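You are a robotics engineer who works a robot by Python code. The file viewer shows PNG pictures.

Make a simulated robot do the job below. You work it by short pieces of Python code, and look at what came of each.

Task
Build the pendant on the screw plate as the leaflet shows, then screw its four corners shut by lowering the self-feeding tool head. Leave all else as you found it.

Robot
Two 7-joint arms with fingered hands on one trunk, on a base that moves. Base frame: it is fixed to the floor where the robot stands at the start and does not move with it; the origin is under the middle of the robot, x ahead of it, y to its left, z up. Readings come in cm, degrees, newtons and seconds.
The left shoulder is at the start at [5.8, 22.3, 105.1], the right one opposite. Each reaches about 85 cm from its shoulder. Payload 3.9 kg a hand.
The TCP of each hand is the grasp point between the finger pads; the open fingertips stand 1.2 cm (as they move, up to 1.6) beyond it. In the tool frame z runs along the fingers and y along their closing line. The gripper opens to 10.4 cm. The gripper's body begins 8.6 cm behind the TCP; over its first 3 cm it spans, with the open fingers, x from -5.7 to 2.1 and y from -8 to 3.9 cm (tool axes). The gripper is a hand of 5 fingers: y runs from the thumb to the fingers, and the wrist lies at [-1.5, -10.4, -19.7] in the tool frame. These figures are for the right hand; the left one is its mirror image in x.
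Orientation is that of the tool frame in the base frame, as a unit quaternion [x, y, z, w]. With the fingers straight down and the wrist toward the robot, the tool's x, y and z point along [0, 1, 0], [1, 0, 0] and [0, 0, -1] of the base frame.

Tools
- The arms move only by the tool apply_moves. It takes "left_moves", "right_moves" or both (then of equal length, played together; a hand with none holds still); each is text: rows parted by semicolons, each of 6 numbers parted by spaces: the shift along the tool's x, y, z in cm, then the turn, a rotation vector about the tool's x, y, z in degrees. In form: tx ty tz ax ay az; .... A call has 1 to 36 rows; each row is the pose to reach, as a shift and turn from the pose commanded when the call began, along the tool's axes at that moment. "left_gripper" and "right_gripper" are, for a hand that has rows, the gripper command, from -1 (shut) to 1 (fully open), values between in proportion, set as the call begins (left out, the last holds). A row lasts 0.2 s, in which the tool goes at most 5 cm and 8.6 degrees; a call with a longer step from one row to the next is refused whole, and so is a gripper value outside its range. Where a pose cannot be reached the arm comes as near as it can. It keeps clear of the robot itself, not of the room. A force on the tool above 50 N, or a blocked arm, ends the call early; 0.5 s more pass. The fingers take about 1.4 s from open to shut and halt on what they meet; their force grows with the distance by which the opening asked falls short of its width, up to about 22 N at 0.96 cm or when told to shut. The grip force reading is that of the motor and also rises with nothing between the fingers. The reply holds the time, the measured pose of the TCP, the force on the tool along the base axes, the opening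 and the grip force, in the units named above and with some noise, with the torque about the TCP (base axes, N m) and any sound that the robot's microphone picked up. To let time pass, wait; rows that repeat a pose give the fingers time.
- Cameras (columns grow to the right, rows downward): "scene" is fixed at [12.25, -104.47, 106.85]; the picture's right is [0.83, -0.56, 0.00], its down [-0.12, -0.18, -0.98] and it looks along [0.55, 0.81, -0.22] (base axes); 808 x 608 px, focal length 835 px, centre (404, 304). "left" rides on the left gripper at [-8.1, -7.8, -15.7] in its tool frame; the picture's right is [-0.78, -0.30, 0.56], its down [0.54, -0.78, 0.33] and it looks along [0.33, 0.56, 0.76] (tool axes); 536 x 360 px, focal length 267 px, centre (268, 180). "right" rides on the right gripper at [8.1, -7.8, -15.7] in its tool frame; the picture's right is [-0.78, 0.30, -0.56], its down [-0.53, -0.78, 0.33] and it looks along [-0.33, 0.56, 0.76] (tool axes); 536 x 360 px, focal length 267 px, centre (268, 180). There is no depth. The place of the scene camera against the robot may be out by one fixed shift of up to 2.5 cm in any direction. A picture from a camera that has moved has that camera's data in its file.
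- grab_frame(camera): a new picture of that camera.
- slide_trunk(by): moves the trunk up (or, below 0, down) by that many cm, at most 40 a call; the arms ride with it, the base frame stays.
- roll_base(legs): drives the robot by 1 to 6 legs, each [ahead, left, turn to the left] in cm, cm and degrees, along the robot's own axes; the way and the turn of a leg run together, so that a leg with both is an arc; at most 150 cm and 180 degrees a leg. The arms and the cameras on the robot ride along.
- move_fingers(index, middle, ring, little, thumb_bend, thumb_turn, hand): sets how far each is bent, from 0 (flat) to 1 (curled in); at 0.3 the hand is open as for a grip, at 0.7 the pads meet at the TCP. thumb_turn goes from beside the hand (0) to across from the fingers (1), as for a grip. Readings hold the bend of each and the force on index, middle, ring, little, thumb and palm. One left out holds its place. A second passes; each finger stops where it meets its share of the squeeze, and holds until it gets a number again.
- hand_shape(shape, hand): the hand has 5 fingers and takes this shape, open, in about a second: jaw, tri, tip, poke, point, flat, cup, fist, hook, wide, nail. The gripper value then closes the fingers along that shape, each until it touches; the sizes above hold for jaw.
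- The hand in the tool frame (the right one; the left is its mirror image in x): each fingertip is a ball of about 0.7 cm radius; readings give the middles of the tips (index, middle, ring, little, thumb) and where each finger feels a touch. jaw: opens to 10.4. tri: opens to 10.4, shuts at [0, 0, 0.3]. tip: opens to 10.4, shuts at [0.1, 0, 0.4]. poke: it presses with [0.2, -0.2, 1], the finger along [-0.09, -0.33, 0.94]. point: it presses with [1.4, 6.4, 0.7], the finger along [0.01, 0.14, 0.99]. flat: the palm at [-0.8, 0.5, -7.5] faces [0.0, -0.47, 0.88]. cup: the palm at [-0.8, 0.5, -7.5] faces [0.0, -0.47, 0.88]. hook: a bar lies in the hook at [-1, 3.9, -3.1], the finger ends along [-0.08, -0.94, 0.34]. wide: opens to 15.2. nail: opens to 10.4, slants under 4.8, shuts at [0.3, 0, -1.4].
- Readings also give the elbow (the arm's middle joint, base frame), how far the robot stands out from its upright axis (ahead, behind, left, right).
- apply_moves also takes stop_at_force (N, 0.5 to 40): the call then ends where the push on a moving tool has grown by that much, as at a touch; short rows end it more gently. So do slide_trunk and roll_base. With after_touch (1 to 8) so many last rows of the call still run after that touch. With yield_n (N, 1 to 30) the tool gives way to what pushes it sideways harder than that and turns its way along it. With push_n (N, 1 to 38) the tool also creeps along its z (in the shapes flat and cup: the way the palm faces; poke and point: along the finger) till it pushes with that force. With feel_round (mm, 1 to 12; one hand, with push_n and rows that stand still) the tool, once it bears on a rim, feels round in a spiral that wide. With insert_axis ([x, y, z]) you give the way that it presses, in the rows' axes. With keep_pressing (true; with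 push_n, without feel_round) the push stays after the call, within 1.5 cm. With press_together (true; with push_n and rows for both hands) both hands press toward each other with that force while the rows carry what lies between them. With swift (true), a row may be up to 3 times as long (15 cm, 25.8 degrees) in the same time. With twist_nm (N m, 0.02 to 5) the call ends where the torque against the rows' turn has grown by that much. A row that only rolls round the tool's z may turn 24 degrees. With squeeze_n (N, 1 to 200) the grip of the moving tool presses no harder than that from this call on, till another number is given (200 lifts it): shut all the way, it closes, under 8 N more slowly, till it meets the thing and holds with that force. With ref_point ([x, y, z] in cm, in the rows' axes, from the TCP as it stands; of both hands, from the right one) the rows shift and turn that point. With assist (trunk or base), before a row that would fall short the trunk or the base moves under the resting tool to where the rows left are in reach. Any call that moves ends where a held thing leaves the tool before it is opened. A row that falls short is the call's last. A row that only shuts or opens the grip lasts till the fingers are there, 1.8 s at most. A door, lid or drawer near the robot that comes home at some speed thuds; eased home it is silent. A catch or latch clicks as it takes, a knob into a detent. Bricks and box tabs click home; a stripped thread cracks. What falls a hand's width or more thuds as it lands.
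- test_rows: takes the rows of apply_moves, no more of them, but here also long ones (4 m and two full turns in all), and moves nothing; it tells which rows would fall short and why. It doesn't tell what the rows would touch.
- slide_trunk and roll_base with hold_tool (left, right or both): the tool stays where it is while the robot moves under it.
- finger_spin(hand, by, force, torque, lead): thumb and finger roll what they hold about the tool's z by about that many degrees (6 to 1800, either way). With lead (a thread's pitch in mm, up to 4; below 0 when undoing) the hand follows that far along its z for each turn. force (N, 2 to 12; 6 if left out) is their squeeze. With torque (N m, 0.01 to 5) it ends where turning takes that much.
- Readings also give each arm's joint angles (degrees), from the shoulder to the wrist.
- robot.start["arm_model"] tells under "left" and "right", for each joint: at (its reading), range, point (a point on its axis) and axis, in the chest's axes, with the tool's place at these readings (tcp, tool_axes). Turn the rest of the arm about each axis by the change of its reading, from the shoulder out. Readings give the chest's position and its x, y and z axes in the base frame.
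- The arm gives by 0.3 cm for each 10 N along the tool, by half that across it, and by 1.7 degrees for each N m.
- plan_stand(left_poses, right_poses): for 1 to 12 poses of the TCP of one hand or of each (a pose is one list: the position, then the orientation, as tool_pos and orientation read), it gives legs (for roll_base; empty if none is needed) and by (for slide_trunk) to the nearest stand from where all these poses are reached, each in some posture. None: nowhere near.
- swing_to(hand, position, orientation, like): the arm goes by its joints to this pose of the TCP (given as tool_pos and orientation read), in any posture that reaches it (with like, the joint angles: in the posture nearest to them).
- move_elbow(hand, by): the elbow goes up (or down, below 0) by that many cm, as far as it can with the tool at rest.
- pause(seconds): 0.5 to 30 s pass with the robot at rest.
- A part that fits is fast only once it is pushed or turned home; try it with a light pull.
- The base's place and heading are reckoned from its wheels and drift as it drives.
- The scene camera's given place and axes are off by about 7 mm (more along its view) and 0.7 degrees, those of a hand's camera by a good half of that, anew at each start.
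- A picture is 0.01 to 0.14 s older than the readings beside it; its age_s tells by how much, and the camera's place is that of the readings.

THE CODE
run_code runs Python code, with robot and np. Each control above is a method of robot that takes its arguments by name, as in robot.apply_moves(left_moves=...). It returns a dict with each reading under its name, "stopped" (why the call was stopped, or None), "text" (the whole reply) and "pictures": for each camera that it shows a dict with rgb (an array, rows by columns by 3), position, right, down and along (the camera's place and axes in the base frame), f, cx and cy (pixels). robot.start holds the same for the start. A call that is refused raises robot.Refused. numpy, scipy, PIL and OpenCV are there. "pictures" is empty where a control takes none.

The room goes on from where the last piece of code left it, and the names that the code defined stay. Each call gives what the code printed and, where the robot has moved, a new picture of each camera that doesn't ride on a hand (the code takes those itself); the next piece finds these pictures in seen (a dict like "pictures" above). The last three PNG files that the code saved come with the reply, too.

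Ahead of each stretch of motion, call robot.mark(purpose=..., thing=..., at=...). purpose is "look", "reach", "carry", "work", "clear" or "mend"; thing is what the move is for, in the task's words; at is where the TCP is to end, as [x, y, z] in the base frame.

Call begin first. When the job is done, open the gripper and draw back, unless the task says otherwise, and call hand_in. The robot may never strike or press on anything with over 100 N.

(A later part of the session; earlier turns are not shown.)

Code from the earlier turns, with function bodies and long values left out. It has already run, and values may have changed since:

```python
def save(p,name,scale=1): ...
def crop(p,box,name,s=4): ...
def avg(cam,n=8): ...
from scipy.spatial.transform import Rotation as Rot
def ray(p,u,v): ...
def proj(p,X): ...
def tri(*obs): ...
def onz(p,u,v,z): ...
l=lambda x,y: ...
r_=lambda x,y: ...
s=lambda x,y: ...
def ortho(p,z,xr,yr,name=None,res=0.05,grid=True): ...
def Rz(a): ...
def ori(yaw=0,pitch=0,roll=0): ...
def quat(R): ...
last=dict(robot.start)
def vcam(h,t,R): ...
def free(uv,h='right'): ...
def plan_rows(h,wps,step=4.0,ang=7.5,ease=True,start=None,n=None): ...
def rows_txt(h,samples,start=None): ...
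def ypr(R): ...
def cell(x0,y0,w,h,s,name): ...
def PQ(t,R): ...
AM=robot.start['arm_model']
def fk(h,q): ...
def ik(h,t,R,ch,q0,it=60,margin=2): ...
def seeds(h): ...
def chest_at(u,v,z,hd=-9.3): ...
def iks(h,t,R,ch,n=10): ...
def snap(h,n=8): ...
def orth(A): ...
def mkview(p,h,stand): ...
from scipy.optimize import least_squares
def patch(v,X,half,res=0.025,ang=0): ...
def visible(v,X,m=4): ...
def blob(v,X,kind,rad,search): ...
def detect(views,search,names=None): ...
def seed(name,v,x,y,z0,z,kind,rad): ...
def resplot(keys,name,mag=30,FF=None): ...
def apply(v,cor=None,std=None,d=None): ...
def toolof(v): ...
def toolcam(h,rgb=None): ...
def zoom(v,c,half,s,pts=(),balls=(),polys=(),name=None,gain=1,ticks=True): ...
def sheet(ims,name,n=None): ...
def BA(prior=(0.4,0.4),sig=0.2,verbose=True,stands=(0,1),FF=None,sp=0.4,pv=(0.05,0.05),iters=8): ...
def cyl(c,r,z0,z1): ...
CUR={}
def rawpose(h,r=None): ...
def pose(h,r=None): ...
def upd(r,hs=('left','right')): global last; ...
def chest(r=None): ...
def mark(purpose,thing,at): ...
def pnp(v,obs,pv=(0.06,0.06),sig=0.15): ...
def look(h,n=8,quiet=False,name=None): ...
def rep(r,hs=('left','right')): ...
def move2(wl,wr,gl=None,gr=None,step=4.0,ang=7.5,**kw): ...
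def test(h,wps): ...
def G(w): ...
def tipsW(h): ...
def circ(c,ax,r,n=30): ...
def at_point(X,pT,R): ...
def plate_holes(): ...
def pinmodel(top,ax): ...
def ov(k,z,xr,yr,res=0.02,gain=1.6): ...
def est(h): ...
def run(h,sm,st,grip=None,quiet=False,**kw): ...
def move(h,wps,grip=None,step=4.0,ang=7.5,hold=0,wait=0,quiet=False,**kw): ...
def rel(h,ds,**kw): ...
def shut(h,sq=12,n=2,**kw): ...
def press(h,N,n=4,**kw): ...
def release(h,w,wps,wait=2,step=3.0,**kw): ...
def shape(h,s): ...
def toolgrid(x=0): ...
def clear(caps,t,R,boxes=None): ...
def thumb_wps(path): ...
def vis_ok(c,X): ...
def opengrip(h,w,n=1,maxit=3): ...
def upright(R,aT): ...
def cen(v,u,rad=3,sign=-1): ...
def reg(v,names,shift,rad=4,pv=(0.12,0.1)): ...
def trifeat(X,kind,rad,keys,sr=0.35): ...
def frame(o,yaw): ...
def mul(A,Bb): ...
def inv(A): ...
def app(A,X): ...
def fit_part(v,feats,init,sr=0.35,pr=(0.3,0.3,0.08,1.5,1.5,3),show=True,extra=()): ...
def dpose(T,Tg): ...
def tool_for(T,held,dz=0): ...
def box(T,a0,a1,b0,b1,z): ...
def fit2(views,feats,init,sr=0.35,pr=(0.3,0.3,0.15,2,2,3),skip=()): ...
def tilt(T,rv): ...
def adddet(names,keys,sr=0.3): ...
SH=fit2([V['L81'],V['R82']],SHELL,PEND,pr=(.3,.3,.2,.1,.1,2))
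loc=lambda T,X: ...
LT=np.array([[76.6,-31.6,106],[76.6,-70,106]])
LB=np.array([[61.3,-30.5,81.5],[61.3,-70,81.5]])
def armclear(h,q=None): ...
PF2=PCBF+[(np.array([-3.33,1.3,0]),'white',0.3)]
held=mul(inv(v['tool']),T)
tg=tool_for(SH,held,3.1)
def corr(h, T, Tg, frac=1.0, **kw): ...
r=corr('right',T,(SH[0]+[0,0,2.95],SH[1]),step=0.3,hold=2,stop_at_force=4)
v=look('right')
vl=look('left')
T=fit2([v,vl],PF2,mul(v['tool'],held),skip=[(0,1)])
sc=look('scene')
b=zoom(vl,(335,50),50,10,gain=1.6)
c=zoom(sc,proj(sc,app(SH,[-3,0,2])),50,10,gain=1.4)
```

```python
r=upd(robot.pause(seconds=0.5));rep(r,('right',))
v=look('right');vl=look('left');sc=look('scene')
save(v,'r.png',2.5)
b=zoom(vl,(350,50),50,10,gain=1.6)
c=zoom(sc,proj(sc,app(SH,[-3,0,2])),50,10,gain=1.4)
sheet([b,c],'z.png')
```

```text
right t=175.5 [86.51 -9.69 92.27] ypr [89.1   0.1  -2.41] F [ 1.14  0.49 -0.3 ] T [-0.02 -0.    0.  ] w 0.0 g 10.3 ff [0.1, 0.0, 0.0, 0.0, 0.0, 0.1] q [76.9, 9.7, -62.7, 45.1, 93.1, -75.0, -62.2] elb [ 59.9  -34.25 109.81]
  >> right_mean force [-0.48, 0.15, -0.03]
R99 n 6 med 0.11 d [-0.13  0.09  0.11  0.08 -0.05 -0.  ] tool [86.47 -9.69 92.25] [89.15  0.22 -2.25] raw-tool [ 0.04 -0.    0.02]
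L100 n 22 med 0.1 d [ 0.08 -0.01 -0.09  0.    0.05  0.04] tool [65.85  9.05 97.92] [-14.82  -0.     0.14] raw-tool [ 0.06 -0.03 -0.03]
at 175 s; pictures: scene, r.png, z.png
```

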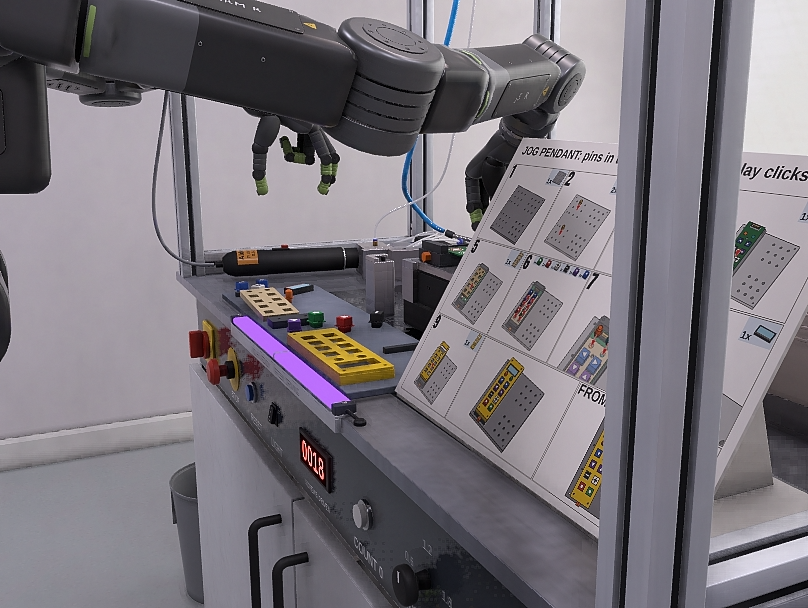

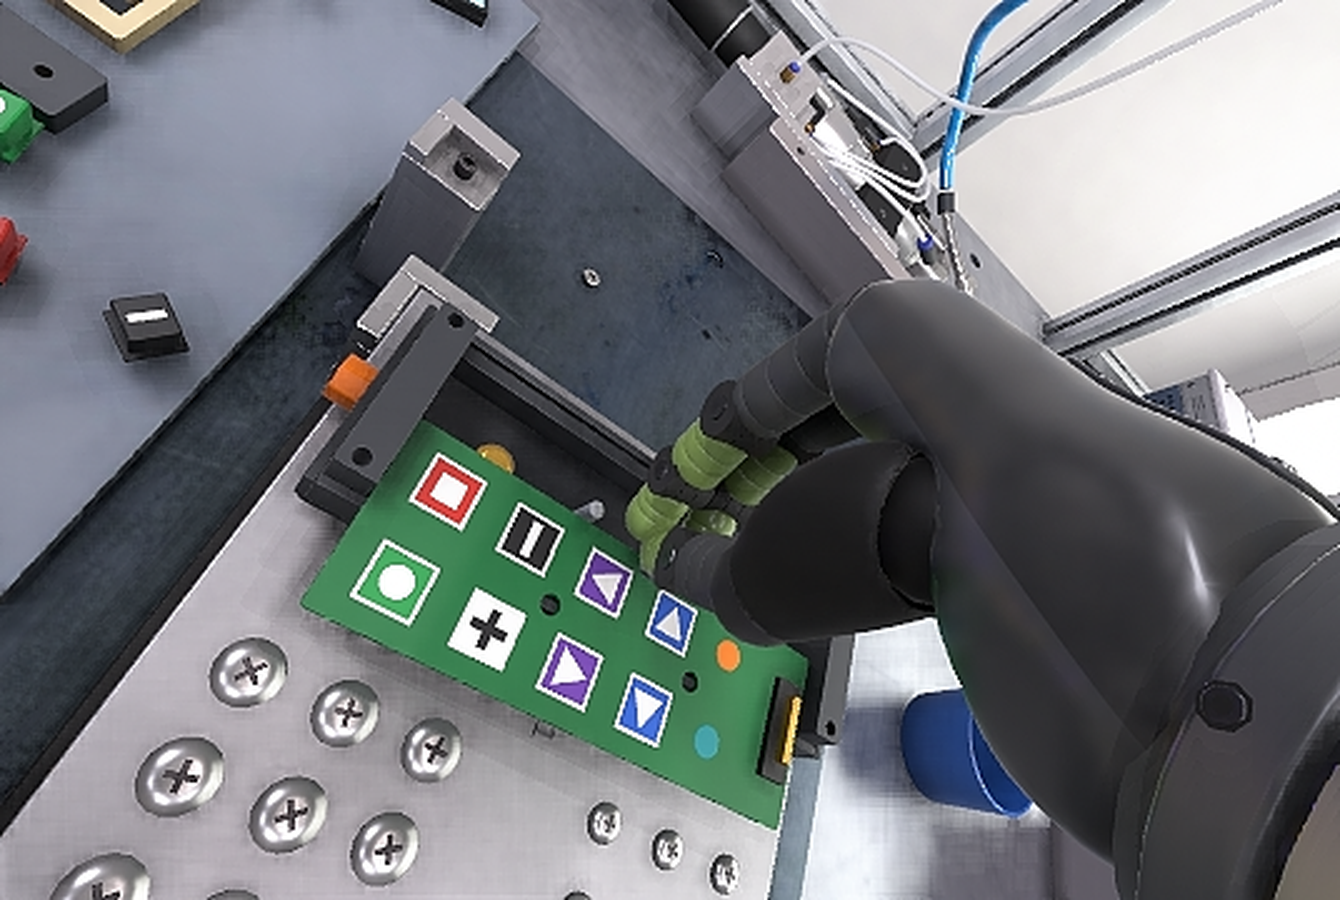

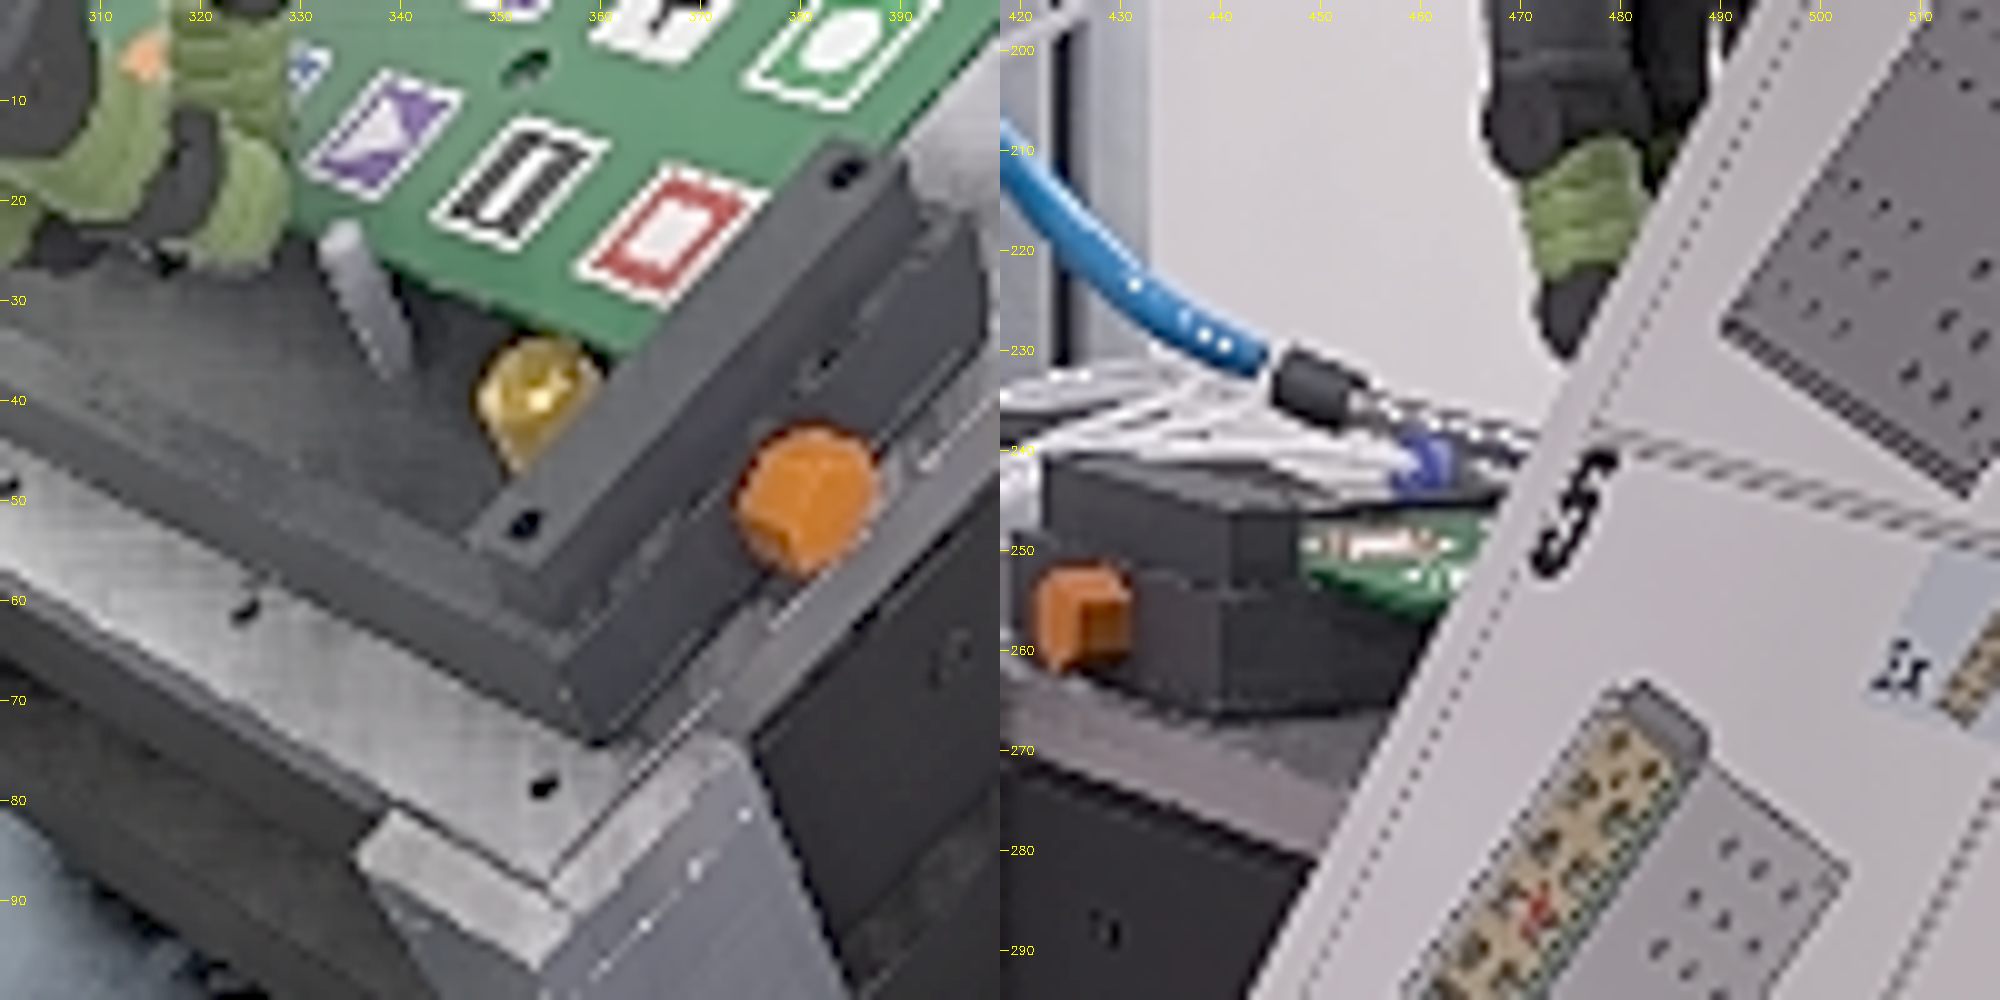

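```python
pts={(-5.84,1.3):(448/2.5,490/2.5),(-5.84,-1.3):(396/2.5,582/2.5),(-3.33,-1.3):(487/2.5,629/2.5),(-2.08,0):(549/2.5,604/2.5),(2.88,0):(689/2.5,681/2.5),(3.98,1.3):(728/2.5,655/2.5),(3.98,-1.29):(706/2.5,741/2.5)}
def fitpts(obs,init):
    mk=lambda d:(init[0]+d[:3],Rot.from_rotvec(d[3:],degrees=True).as_matrix()@init[1])
    f=lambda d:np.ravel([proj(w,app(mk(d),X))-o for w,X,o in obs])
    s=least_squares(f,np.zeros(6));print('rms',np.sqrt(np.mean(s.fun**2)));return mk(s.x)
T=fitpts([(v,np.array([a,b,0]),np.array(o)) for (a,b),o in pts.items()],(SH[0]+[0,-3,1.8],SH[1]))
print(dpose(T,SH))
T=fit2([v,vl],PF2,T,skip=[(1,2),(1,1),(1,3)]);print(dpose(T,SH))
a=zoom(v,(230,240),120,5,polys=[box(T,-7.3,7.3,-2.5,2.5,0),box(SH,-8.75,8.75,-3,3,1.65)],gain=1.8,name='z.png')
print(tipsW('right'))
```

```text
rms 0.1632626604014166
[ 0.01 -2.89  1.93  0.58 -0.06  0.09]
fit d [ 0.03 -0.01  0.03 -0.57  0.26 -0.06] res {(0, 0): 0.19, (0, 1): 0.15, (0, 2): 0.21, (0, 3): 0.11, (0, 4): 0.01, (0, 5): 0.13, (0, 6): 0.19, (0, 7): 1.04, (1, 0): 0.39, (1, 6): 0.06, (1, 7): 0.19}
[ 0.04 -2.9   1.96  0.02  0.2   0.03]
[[ 85.58  -9.28  91.79]
 [ 87.4   -9.25  91.99]
 [ 88.7  -10.49  98.13]
 [ 89.76 -10.54  98.75]
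 [ 86.48 -10.03  92.09]]
at 175 s; pictures: z.png
```

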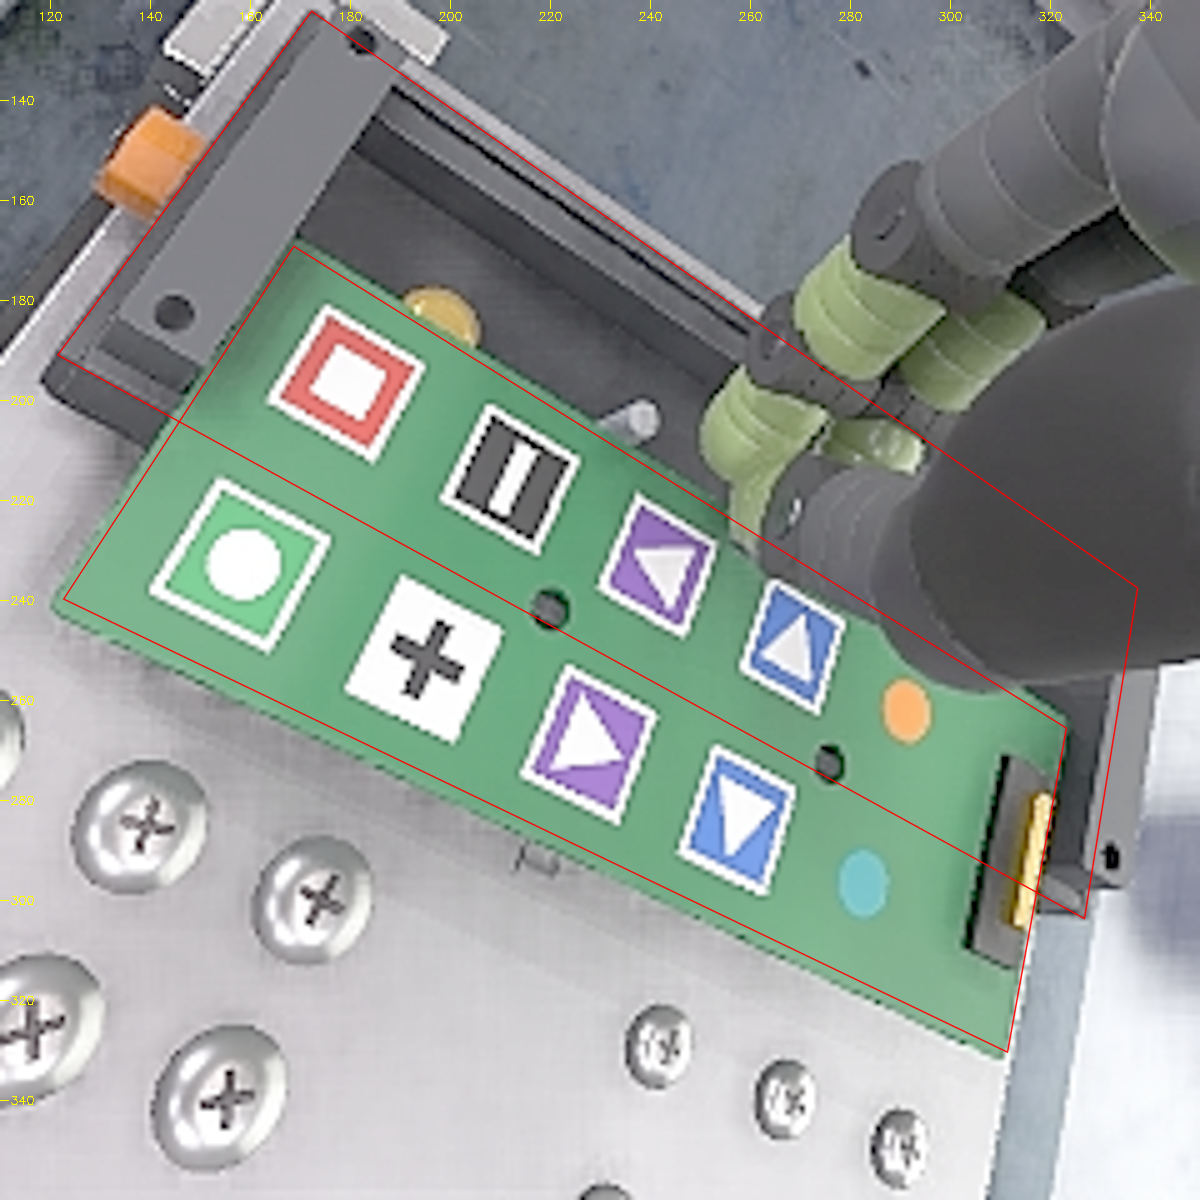

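```python
Rg=ori(90,0.9,-2.0)
gp=app(T,[0.25,0,0]);gp[2]=91.13;print(gp)
mark('mend','green circuit board',gp)
t,R=est('right')
r=move('right',[(t+[0,-0.3,1.3],R),(gp+[0,0,2.2],Rg)],grip=G(6.6),step=0.8,hold=1,quiet=True)
r=opengrip('right',6.6)
rep(r,('right',))
v=look('right');vl=look('left')
T=fit2([v,vl],PF2,T,skip=[(1,2),(1,1),(1,3)]);print(dpose(T,SH))
print(loc(SH,tipsW('right')))
save(v,'r.png',2.5)
```

```text
[ 86.58 -12.67  91.13]
open 177.4 6.46 0.0 [0.1, 0.1, 0.0, 0.1, 0.0, 0.1] [0.89, 4.04, 0.38] [0.04, -4.06, 0.26]
right t=177.4 [ 86.71 -12.72  93.26] ypr [90.15  0.72 -1.9 ] F [ 0.73  0.52 -0.5 ] T [-0.01 -0.   -0.01] w 6.46 g 0.0 ff [0.1, 0.1, 0.0, 0.1, 0.0, 0.1] q [77.9, 12.9, -62.9, 45.2, 96.2, -77.3, -65.2] elb [ 59.79 -35.68 110.54]
  >> right_mean force [0.06, 0.04, -0.1]
R102 n 8 med 0.16 d [-0.07  0.14 -0.05  0.03  0.01 -0.  ] tool [ 86.72 -12.7   93.33] [90.09  0.77 -2.02] raw-tool [-0.01 -0.03 -0.07]
L103 n 22 med 0.13 d [ 0.08 -0.02 -0.09 -0.01  0.04  0.07] tool [65.86  9.04 97.9 ] [-14.82  -0.04   0.15] raw-tool [ 0.05 -0.03 -0.02]
fit d [-0.   -0.01  0.02 -0.67 -0.34 -0.11] res {(0, 0): 0.23, (0, 1): 0.23, (0, 2): 0.11, (0, 4): 0.01, (0, 5): 0.13, (0, 6): 0.11, (0, 7): 0.45, (1, 0): 0.2, (1, 6): 0.1, (1, 7): 0.34}
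[ 0.03 -2.91  1.98 -0.66 -0.14 -0.08]
Traceback (most recent call last):
  File "code104", line 10, in <module>
    print(loc(SH,tipsW('right')))
          ~~~^^^^^^^^^^^^^^^^^^^
  File "code88", line 7, in <lambda>
    loc=lambda T,X:T[1].T@(np.array(X)-T[0])
                   ~~~~~~^^~~~~~~~~~~~~~~~~~
ValueError: matmul: Input operand 1 has a mismatch in its core dimension 0, with gufunc signature (n?,k),(k,m?)->(n?,m?) (size 5 is different from 3)
at 177 s; pictures: scene
```

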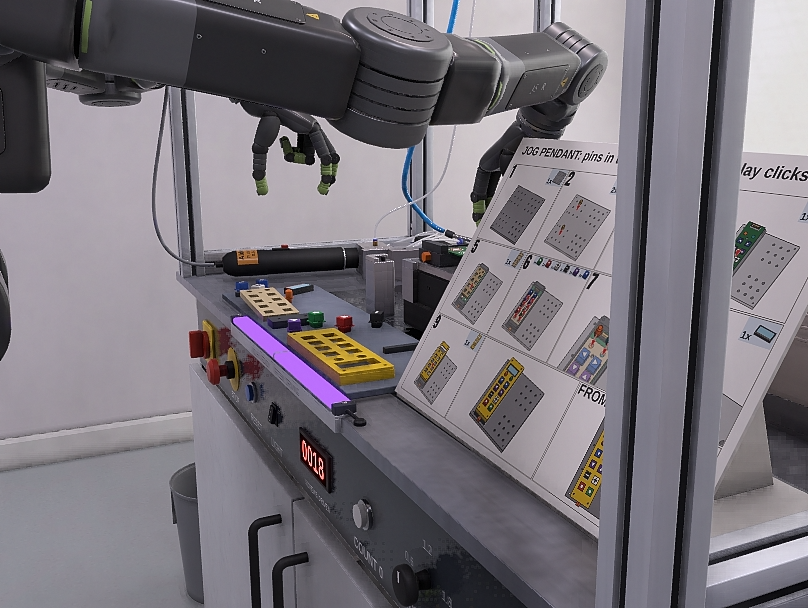

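```python
print(armclear('right',last['right_joint angles']) if isinstance(last,dict) else last)
print([loc(SH,x) for x in tipsW('right')])
sc=look('scene');zoom(sc,(490,140),100,5,name='s.png',gain=1.3)
save(v,'r.png',2.5)
```

```text
[16.8, 7.0, 15.4]
[array([-0.46,  1.11,  3.94]), array([1.3 , 1.17, 4.06]), array([ 2.72, -3.68,  9.92]), array([ 3.83, -3.84, 10.6 ]), array([ 0.41, -6.98,  3.98])]
at 177 s; pictures: s.png, r.png
```

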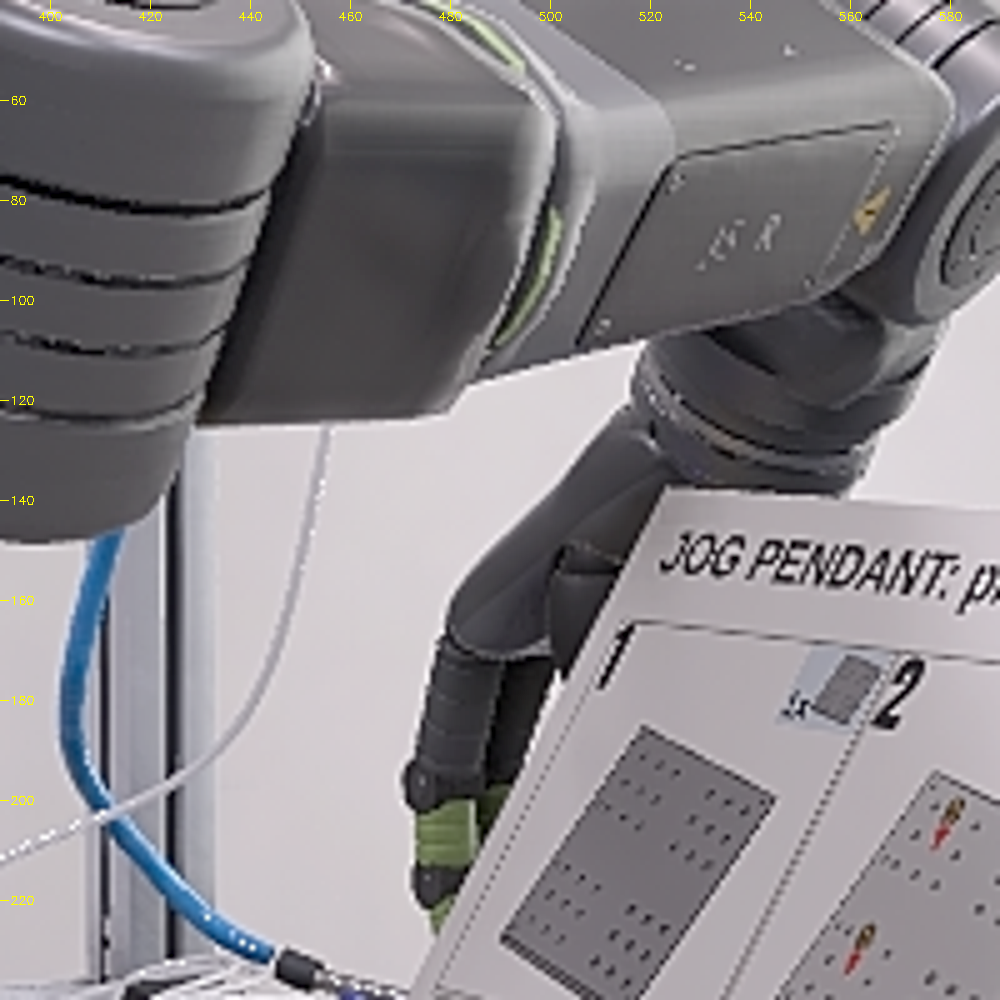

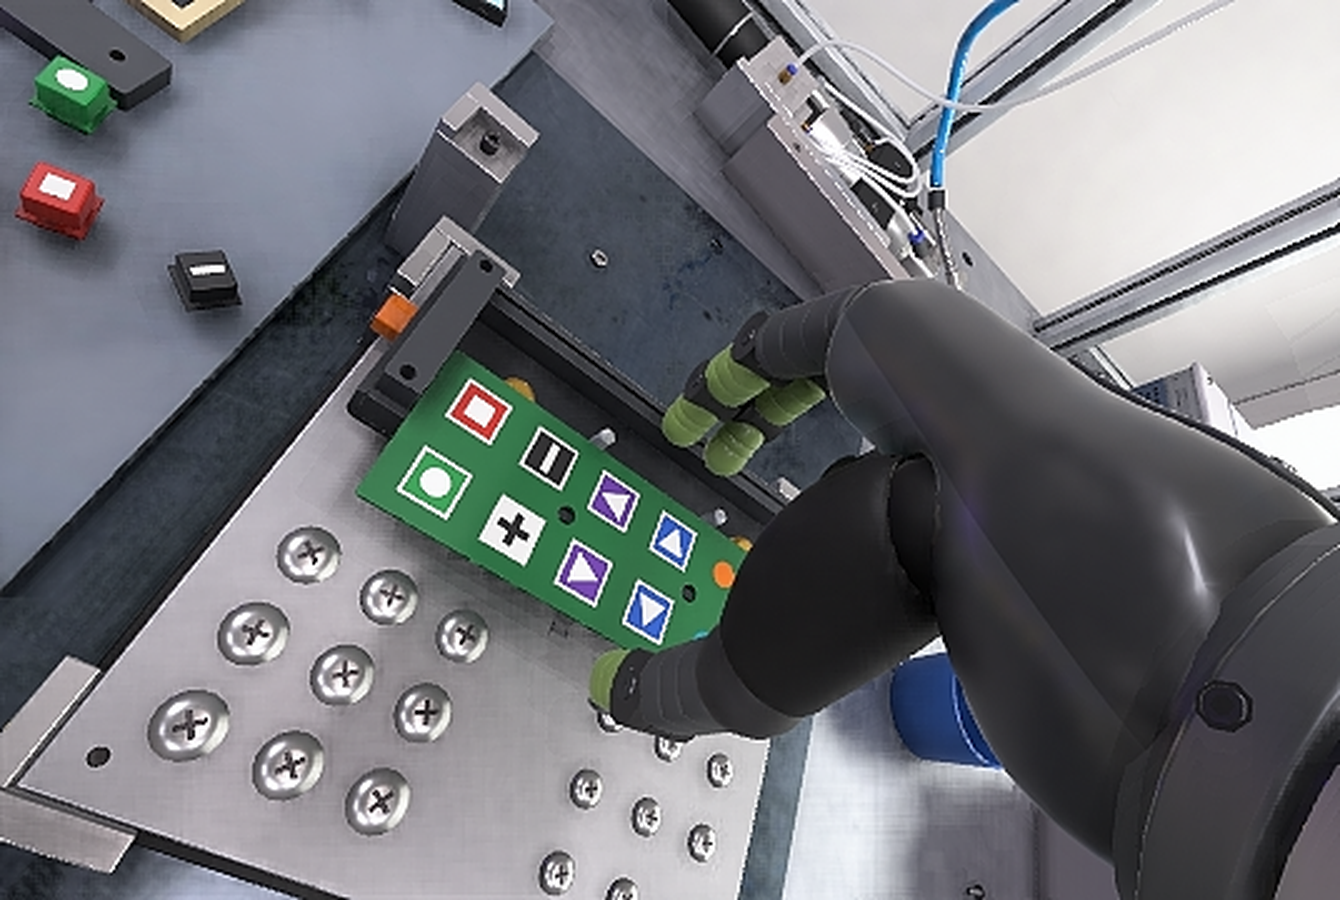

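```python
print(AM['right']['range'])
def nullscan(h,t,R,q0,steps=(-30,-20,-10,0,10,20,30)):
    ch=chest()
    for s in steps:
        q=np.array(q0,float)
        for k in range(abs(s)//2):
            p,Q,pts,axs=fk(h,q);J=np.r_[np.cross(axs,p-pts).T,20*axs.T];n=np.linalg.svd(J)[2][-1];n*=np.sign(n[2])
            q=q+np.sign(s)*2*n;q,e,P=ik(h,t,R,ch,q,margin=0.5)
        q,e,P=ik(h,t,R,ch,q,margin=0.5)
        print(s,np.round(q),round(e,2),'elb',P[3],armclear(h,q))
nullscan('right',gp,Rg,last['right_joint angles'])
```

```text
[[-66.0, 170.0], [-23.0, 147.0], [-147.0, 147.0], [2.0, 144.0], [-164.0, 164.0], [-115.0, 115.0], [-172.0, 172.0]]
-30 [ 83.  15. -83.  44. 115. -68. -69.] 0.02 elb [ 60.09 -36.4  112.93] [17.7, 6.3, 14.3]
-20 [ 81.  14. -77.  44. 109. -71. -68.] 0.0 elb [ 59.93 -36.21 111.81] [17.2, 5.9, 14.3]
-10 [ 78.  14. -70.  44. 102. -73. -68.] 0.01 elb [ 59.76 -35.89 110.72] [16.8, 5.6, 14.3]
0 [ 76.  13. -63.  44.  96. -76. -67.] 0.0 elb [ 59.59 -35.44 109.65] [16.4, 5.4, 14.3]
10 [ 74.  11. -56.  44.  90. -78. -67.] 0.01 elb [ 59.4  -34.86 108.64] [16.0, 5.2, 14.3]
20 [ 72.  10. -49.  44.  83. -81. -67.] 0.0 elb [ 59.21 -34.15 107.7 ] [15.7, 5.1, 14.3]
30 [ 70.   8. -43.  44.  77. -84. -68.] 0.02 elb [ 59.01 -33.33 106.84] [15.4, 5.2, 14.3]
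at 177 s; pictures: none, as the robot has not moved
```

```python
nullscan('right',gp,Rg,last['right_joint angles'],steps=(-40,-50,-60,-70,-80,-100))
print(LB,LT)
```

```text
-40 [ 85.  15. -90.  44. 122. -66. -71.] 0.01 elb [ 60.23 -36.46 114.04] [18.1, 6.7, 14.3]
-50 [ 88.  15. -97.  44. 128. -64. -72.] 0.0 elb [ 60.35 -36.39 115.15] [18.6, 7.2, 14.3]
-60 [  90.   14. -103.   44.  135.  -62.  -74.] 0.02 elb [ 60.46 -36.2  116.23] [19.1, 7.6, 14.3]
-70 [  92.   14. -110.   44.  142.  -60.  -76.] 0.01 elb [ 60.55 -35.9  117.27] [19.6, 8.1, 14.3]
-80 [  94.   13. -116.   44.  149.  -59.  -78.] 0.0 elb [ 60.62 -35.48 118.26] [20.1, 8.5, 14.3]
-100 [  98.   10. -128.   44.  163.  -57.  -84.] 0.01 elb [ 60.72 -34.37 120.07] [21.2, 9.2, 14.3]
[[ 61.3 -30.5  81.5]
 [ 61.3 -70.   81.5]] [[ 76.6 -31.6 106. ]
 [ 76.6 -70.  106. ]]
at 177 s; pictures: none, as the robot has not moved
```

```python
r=upd(robot.move_elbow(hand='right',by=6),('right',));rep(r,('right',));print(armclear('right'))
v=look('right')
r=corr('right',v['tool'],(gp,Rg),step=0.6,hold=2,stop_at_force=3)
print(armclear('right'))
v=look('right');vl=look('left')
T=fit2([v,vl],PF2,T,skip=[(1,2),(1,1),(1,3)]);print(dpose(T,SH))
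print([loc(T,x) for x in tipsW('right')])
save(v,'r.png',2.5)
```

```text
right t=178.8 [ 86.71 -12.72  93.27] ypr [90.04  0.74 -2.01] F [-0.3  -0.05 -0.1 ] T [ 0.04 -0.01 -0.01] w 6.46 g 0.1 ff [0.0, 0.0, 0.0, 0.1, 0.1, 0.0] q [89.7, 15.1, -95.6, 45.2, 127.2, -65.5, -70.1] elb [ 60.39 -36.79 116.  ]
[19.3, 9.0, 15.4]
R105 n 8 med 0.14 d [-0.07  0.14 -0.06  0.05  0.03 -0.  ] tool [ 86.71 -12.7   93.34] [90.05  0.81 -2.07] raw-tool [-0.   -0.02 -0.07]
right t=180.2 [ 86.6  -12.72  91.12] ypr [90.04  0.62 -2.02] F [ 0.12  0.53 -0.6 ] T [ 0.03 -0.01  0.01] w 6.46 g 0.0 ff [0.0, 0.0, 0.0, 0.0, 0.0, 0.1] q [88.3, 15.0, -97.5, 45.1, 128.5, -63.4, -71.6] elb [ 60.43 -36.95 115.36]
  >> right_mean force [0.03, 0.57, -0.82]
[18.8, 7.4, 14.3]
R106 n 7 med 0.12 d [-0.14 -0.01 -0.07 -0.11  0.02  0.02] tool [ 86.52 -12.71  91.14] [90.05  0.69 -2.03] raw-tool [ 0.08 -0.01 -0.02]
L107 n 22 med 0.11 d [ 0.09 -0.02 -0.08 -0.02  0.05  0.06] tool [65.86  9.03 97.92] [-14.82  -0.04   0.16] raw-tool [ 0.05 -0.03 -0.02]
fit d [-0.01  0.    0.04  0.36 -0.35 -0.  ] res {(0, 0): 0.22, (0, 1): 2.7, (0, 4): 0.1, (0, 5): 0.07, (0, 6): 0.15, (0, 7): 0.08, (1, 0): 0.35, (1, 6): 0.07, (1, 7): 0.11}
[ 0.02 -2.91  2.02 -0.3  -0.49 -0.09]
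[array([-0.69,  4.01, -0.24]), array([ 1.07,  4.06, -0.13]), array([ 2.54, -0.81,  5.7 ]), array([ 3.66, -0.97,  6.36]), array([ 0.19, -4.09, -0.23])]
at 180 s; pictures: scene, r.png
```

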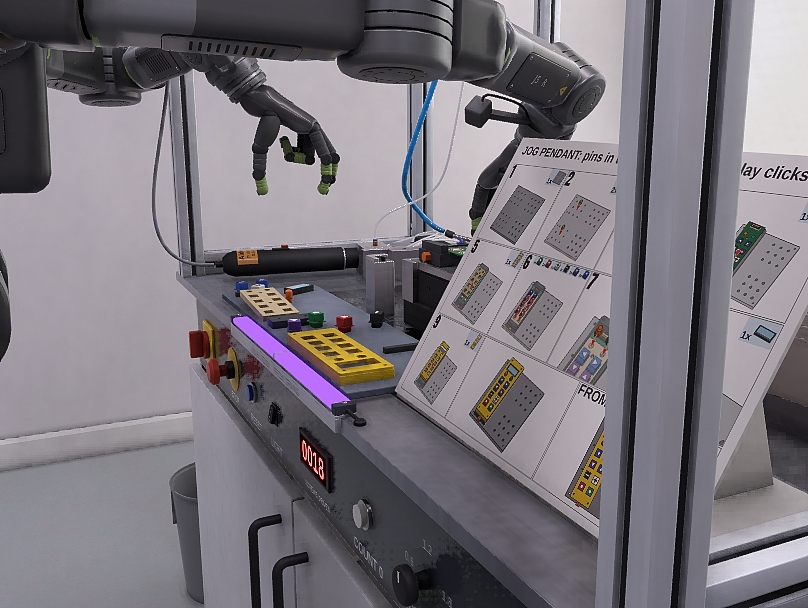

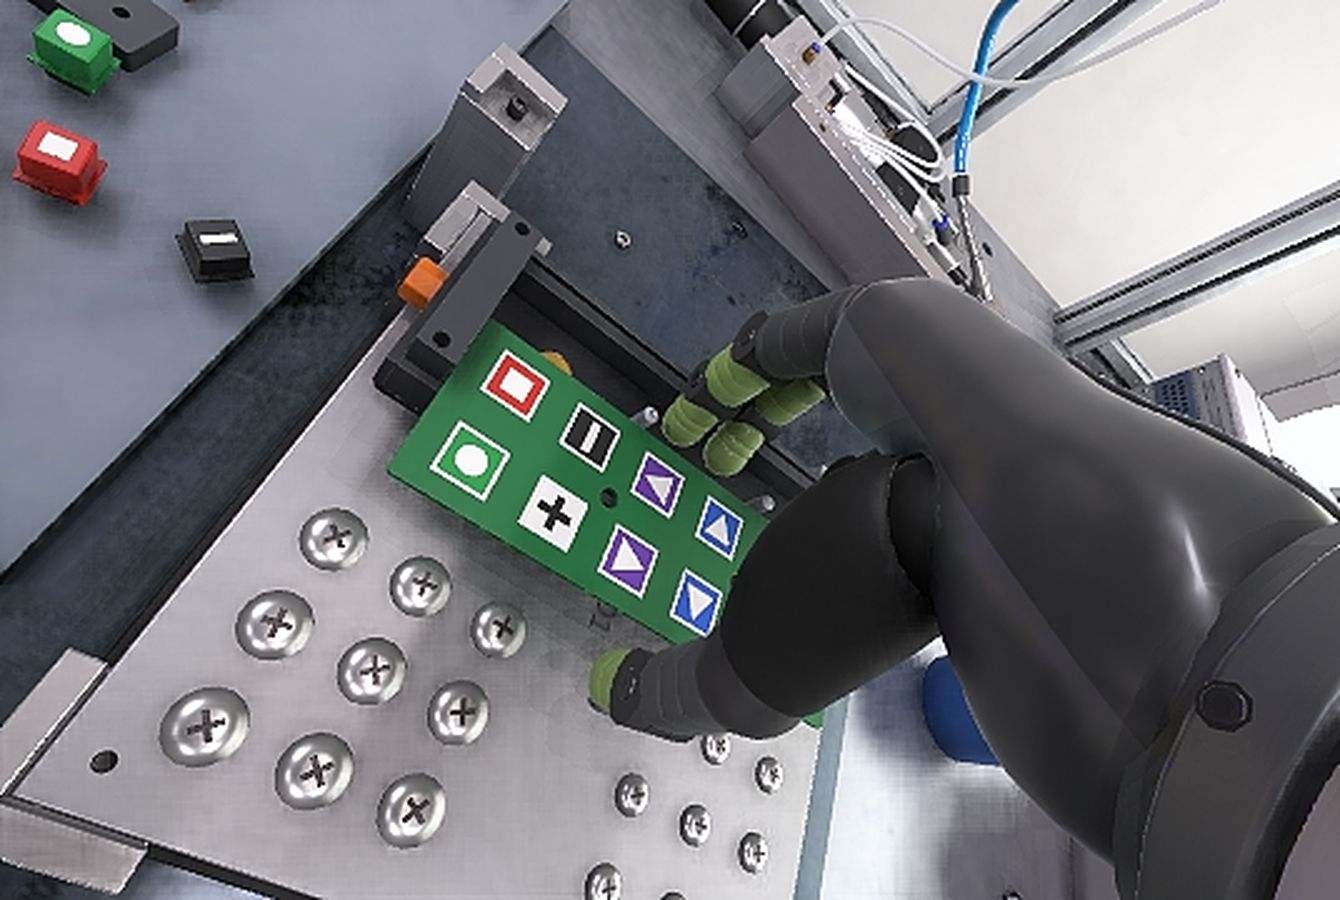

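```python
t,R=est('right')
tg=(t+[0,0.02,-0.07],ori(90,0.9,-1.2))
r=move('right',[tg],hold=2,grip=-1,squeeze_n=5)
for i in range(3):
    if min(r['right_finger forces'][4],r['right_finger forces'][0]+r['right_finger forces'][1])>2.5: break
    r=shut('right',5,2)
print(r['right_fingertips'])
v=look('right',n=4);vl=look('left',n=4)
T=fit2([v,vl],PF2,T,skip=[(0,1),(1,2),(1,1),(1,3)]);print(dpose(T,SH))
held=mul(inv(v['tool']),T);print(held)
```

```text
right t=181.3 [ 86.58 -12.71  91.02] ypr [90.15  1.12 -1.06] F [-0.63 -0.51 -0.3 ] T [-0.01 -0.01  0.01] w 4.97 g 5.2 ff [1.4, 1.6, 0.1, 0.0, 3.0, 0.0] q [87.9, 14.2, -97.0, 43.2, 129.1, -64.8, -72.3] elb [ 59.98 -36.4  115.32]
  >> right_mean force [0.01, -0.15, -0.13]
  >> right_touch [[0.8, 2.61, 0.31], [-0.83, 2.6, 0.35], None, None, [-0.06, -2.65, 0.22]]
[[0.75, 3.2, 0.45], [-0.87, 3.07, 0.39], [-2.51, -0.73, -5.71], [-3.69, -0.82, -6.24], [0.2, -3.31, 0.3]]
R108 n 8 med 0.21 d [-0.19  0.2   0.    0.14  0.04 -0.1 ] tool [ 86.52 -12.68  91.05] [90.18  1.22 -1.09] raw-tool [ 0.06 -0.04 -0.03]
L109 n 22 med 0.13 d [ 0.08 -0.03 -0.09 -0.02  0.04  0.07] tool [65.85  9.02 97.92] [-14.82  -0.04   0.17] raw-tool [ 0.06 -0.03 -0.03]
fit d [ 0.06 -0.19  0.02 -0.3   0.99  0.2 ] res {(0, 0): 0.29, (0, 4): 0.04, (0, 5): 0.14, (0, 6): 0.1, (0, 7): 0.77, (1, 6): 0.26, (1, 7): 0.24}
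[ 0.09 -3.1   2.04 -0.6   0.5   0.12]
(array([ 0.14, -0.19, -0.02]), array([[-1.  , -0.  , -0.03],
       [-0.  ,  1.  ,  0.03],
       [ 0.03,  0.03, -1.  ]]))
at 181 s; pictures: scene
```

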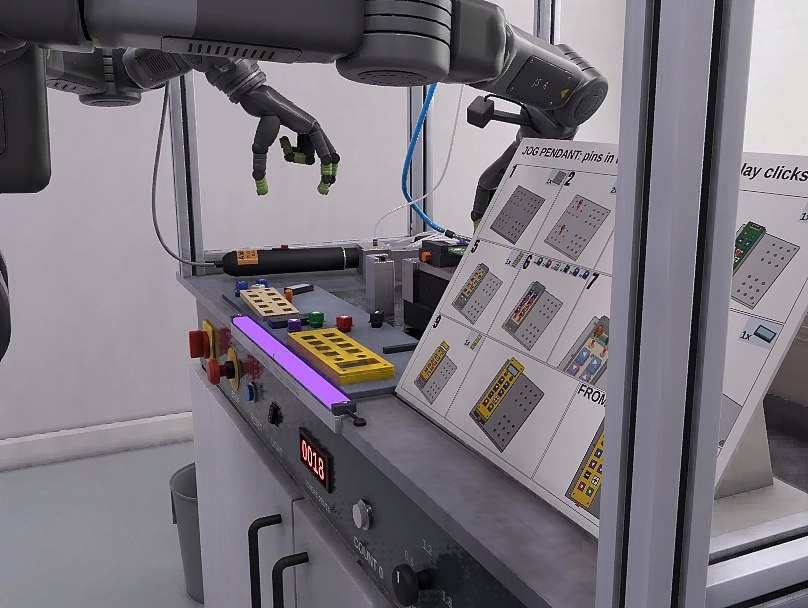

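```python
mark('carry','green circuit board',tool_for(SH,held,2.6)[0])
t,R=est('right')
tg=tool_for(SH,held,3.2);print(tg[0],ypr(tg[1]))
tg=(tg[0]+(t-v['tool'][0]),tg[1])
r=move('right',[(t+[0,0,1.35],R),(tg[0]+[0,0,0.15],tg[1]),tg],step=0.6,hold=2,stop_at_force=4)
v=look('right',n=4);vl=look('left',n=4)
T=fit2([v,vl],PF2,mul(v['tool'],held),skip=[(0,1)]);print(dpose(T,SH))
held=mul(inv(v['tool']),T);print(held)
```

```text
[86.43 -9.57 92.22] [90.08  1.82 -1.6 ]
right t=183.9 [86.41 -9.49 92.26] ypr [89.7   1.66 -1.93] F [-0.02  0.1  -0.7 ] T [ 0.03  0.01 -0.04] w 4.51 g 4.9 ff [2.1, 2.6, 0.0, 0.0, 4.3, 0.0] q [88.6, 11.8, -95.8, 44.2, 127.3, -63.0, -68.5] elb [ 60.86 -35.03 115.25]
  >> right_mean force [0.05, 0.12, -0.34]
  >> right_touch [[0.87, 2.56, 0.14], [-0.74, 2.5, 0.47], None, None, [0.04, -2.81, -0.26]]
R110 n 6 med 0.11 d [-0.06  0.11 -0.02  0.07 -0.04  0.06] tool [86.39 -9.47 92.29] [89.69  1.7  -1.78] raw-tool [ 0.02 -0.01 -0.03]
L111 n 21 med 0.11 d [ 0.09 -0.03 -0.09 -0.03  0.04  0.06] tool [65.86  9.03 97.91] [-14.82  -0.04   0.16] raw-tool [ 0.05 -0.03 -0.02]
fit d [ 0.21  0.1  -0.03 -4.19  3.21 -1.  ] res {(0, 0): 0.56, (0, 4): 0.14, (0, 5): 0.64, (0, 6): 2.54, (0, 7): 0.77, (1, 1): 1.33, (1, 7): 0.2}
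[ 0.16  0.2   3.25 -4.32  3.01 -1.38]
(array([-0.07, -0.1 ,  0.02]), array([[-1.  , -0.02, -0.08],
       [-0.02,  0.99,  0.1 ],
       [ 0.08,  0.11, -0.99]]))
at 184 s; pictures: scene
```

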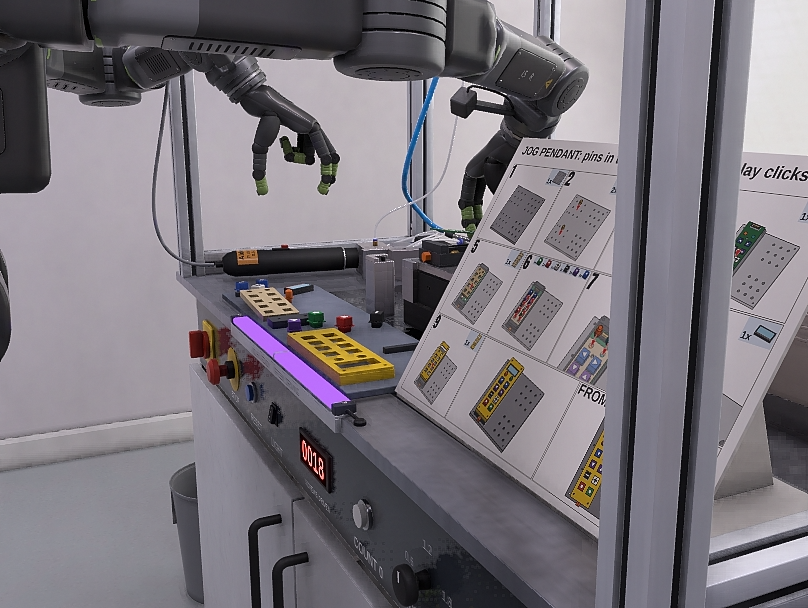

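```python
save(v,'r.png',2.5)
sc=look('scene',n=3)
b=zoom(vl,(335,50),50,10,gain=1.6)
c=zoom(sc,proj(sc,app(SH,[-3,0,2])),50,10,gain=1.4)
sheet([b,c],'z.png')
```

```text
at 184 s; pictures: r.png, z.png
```

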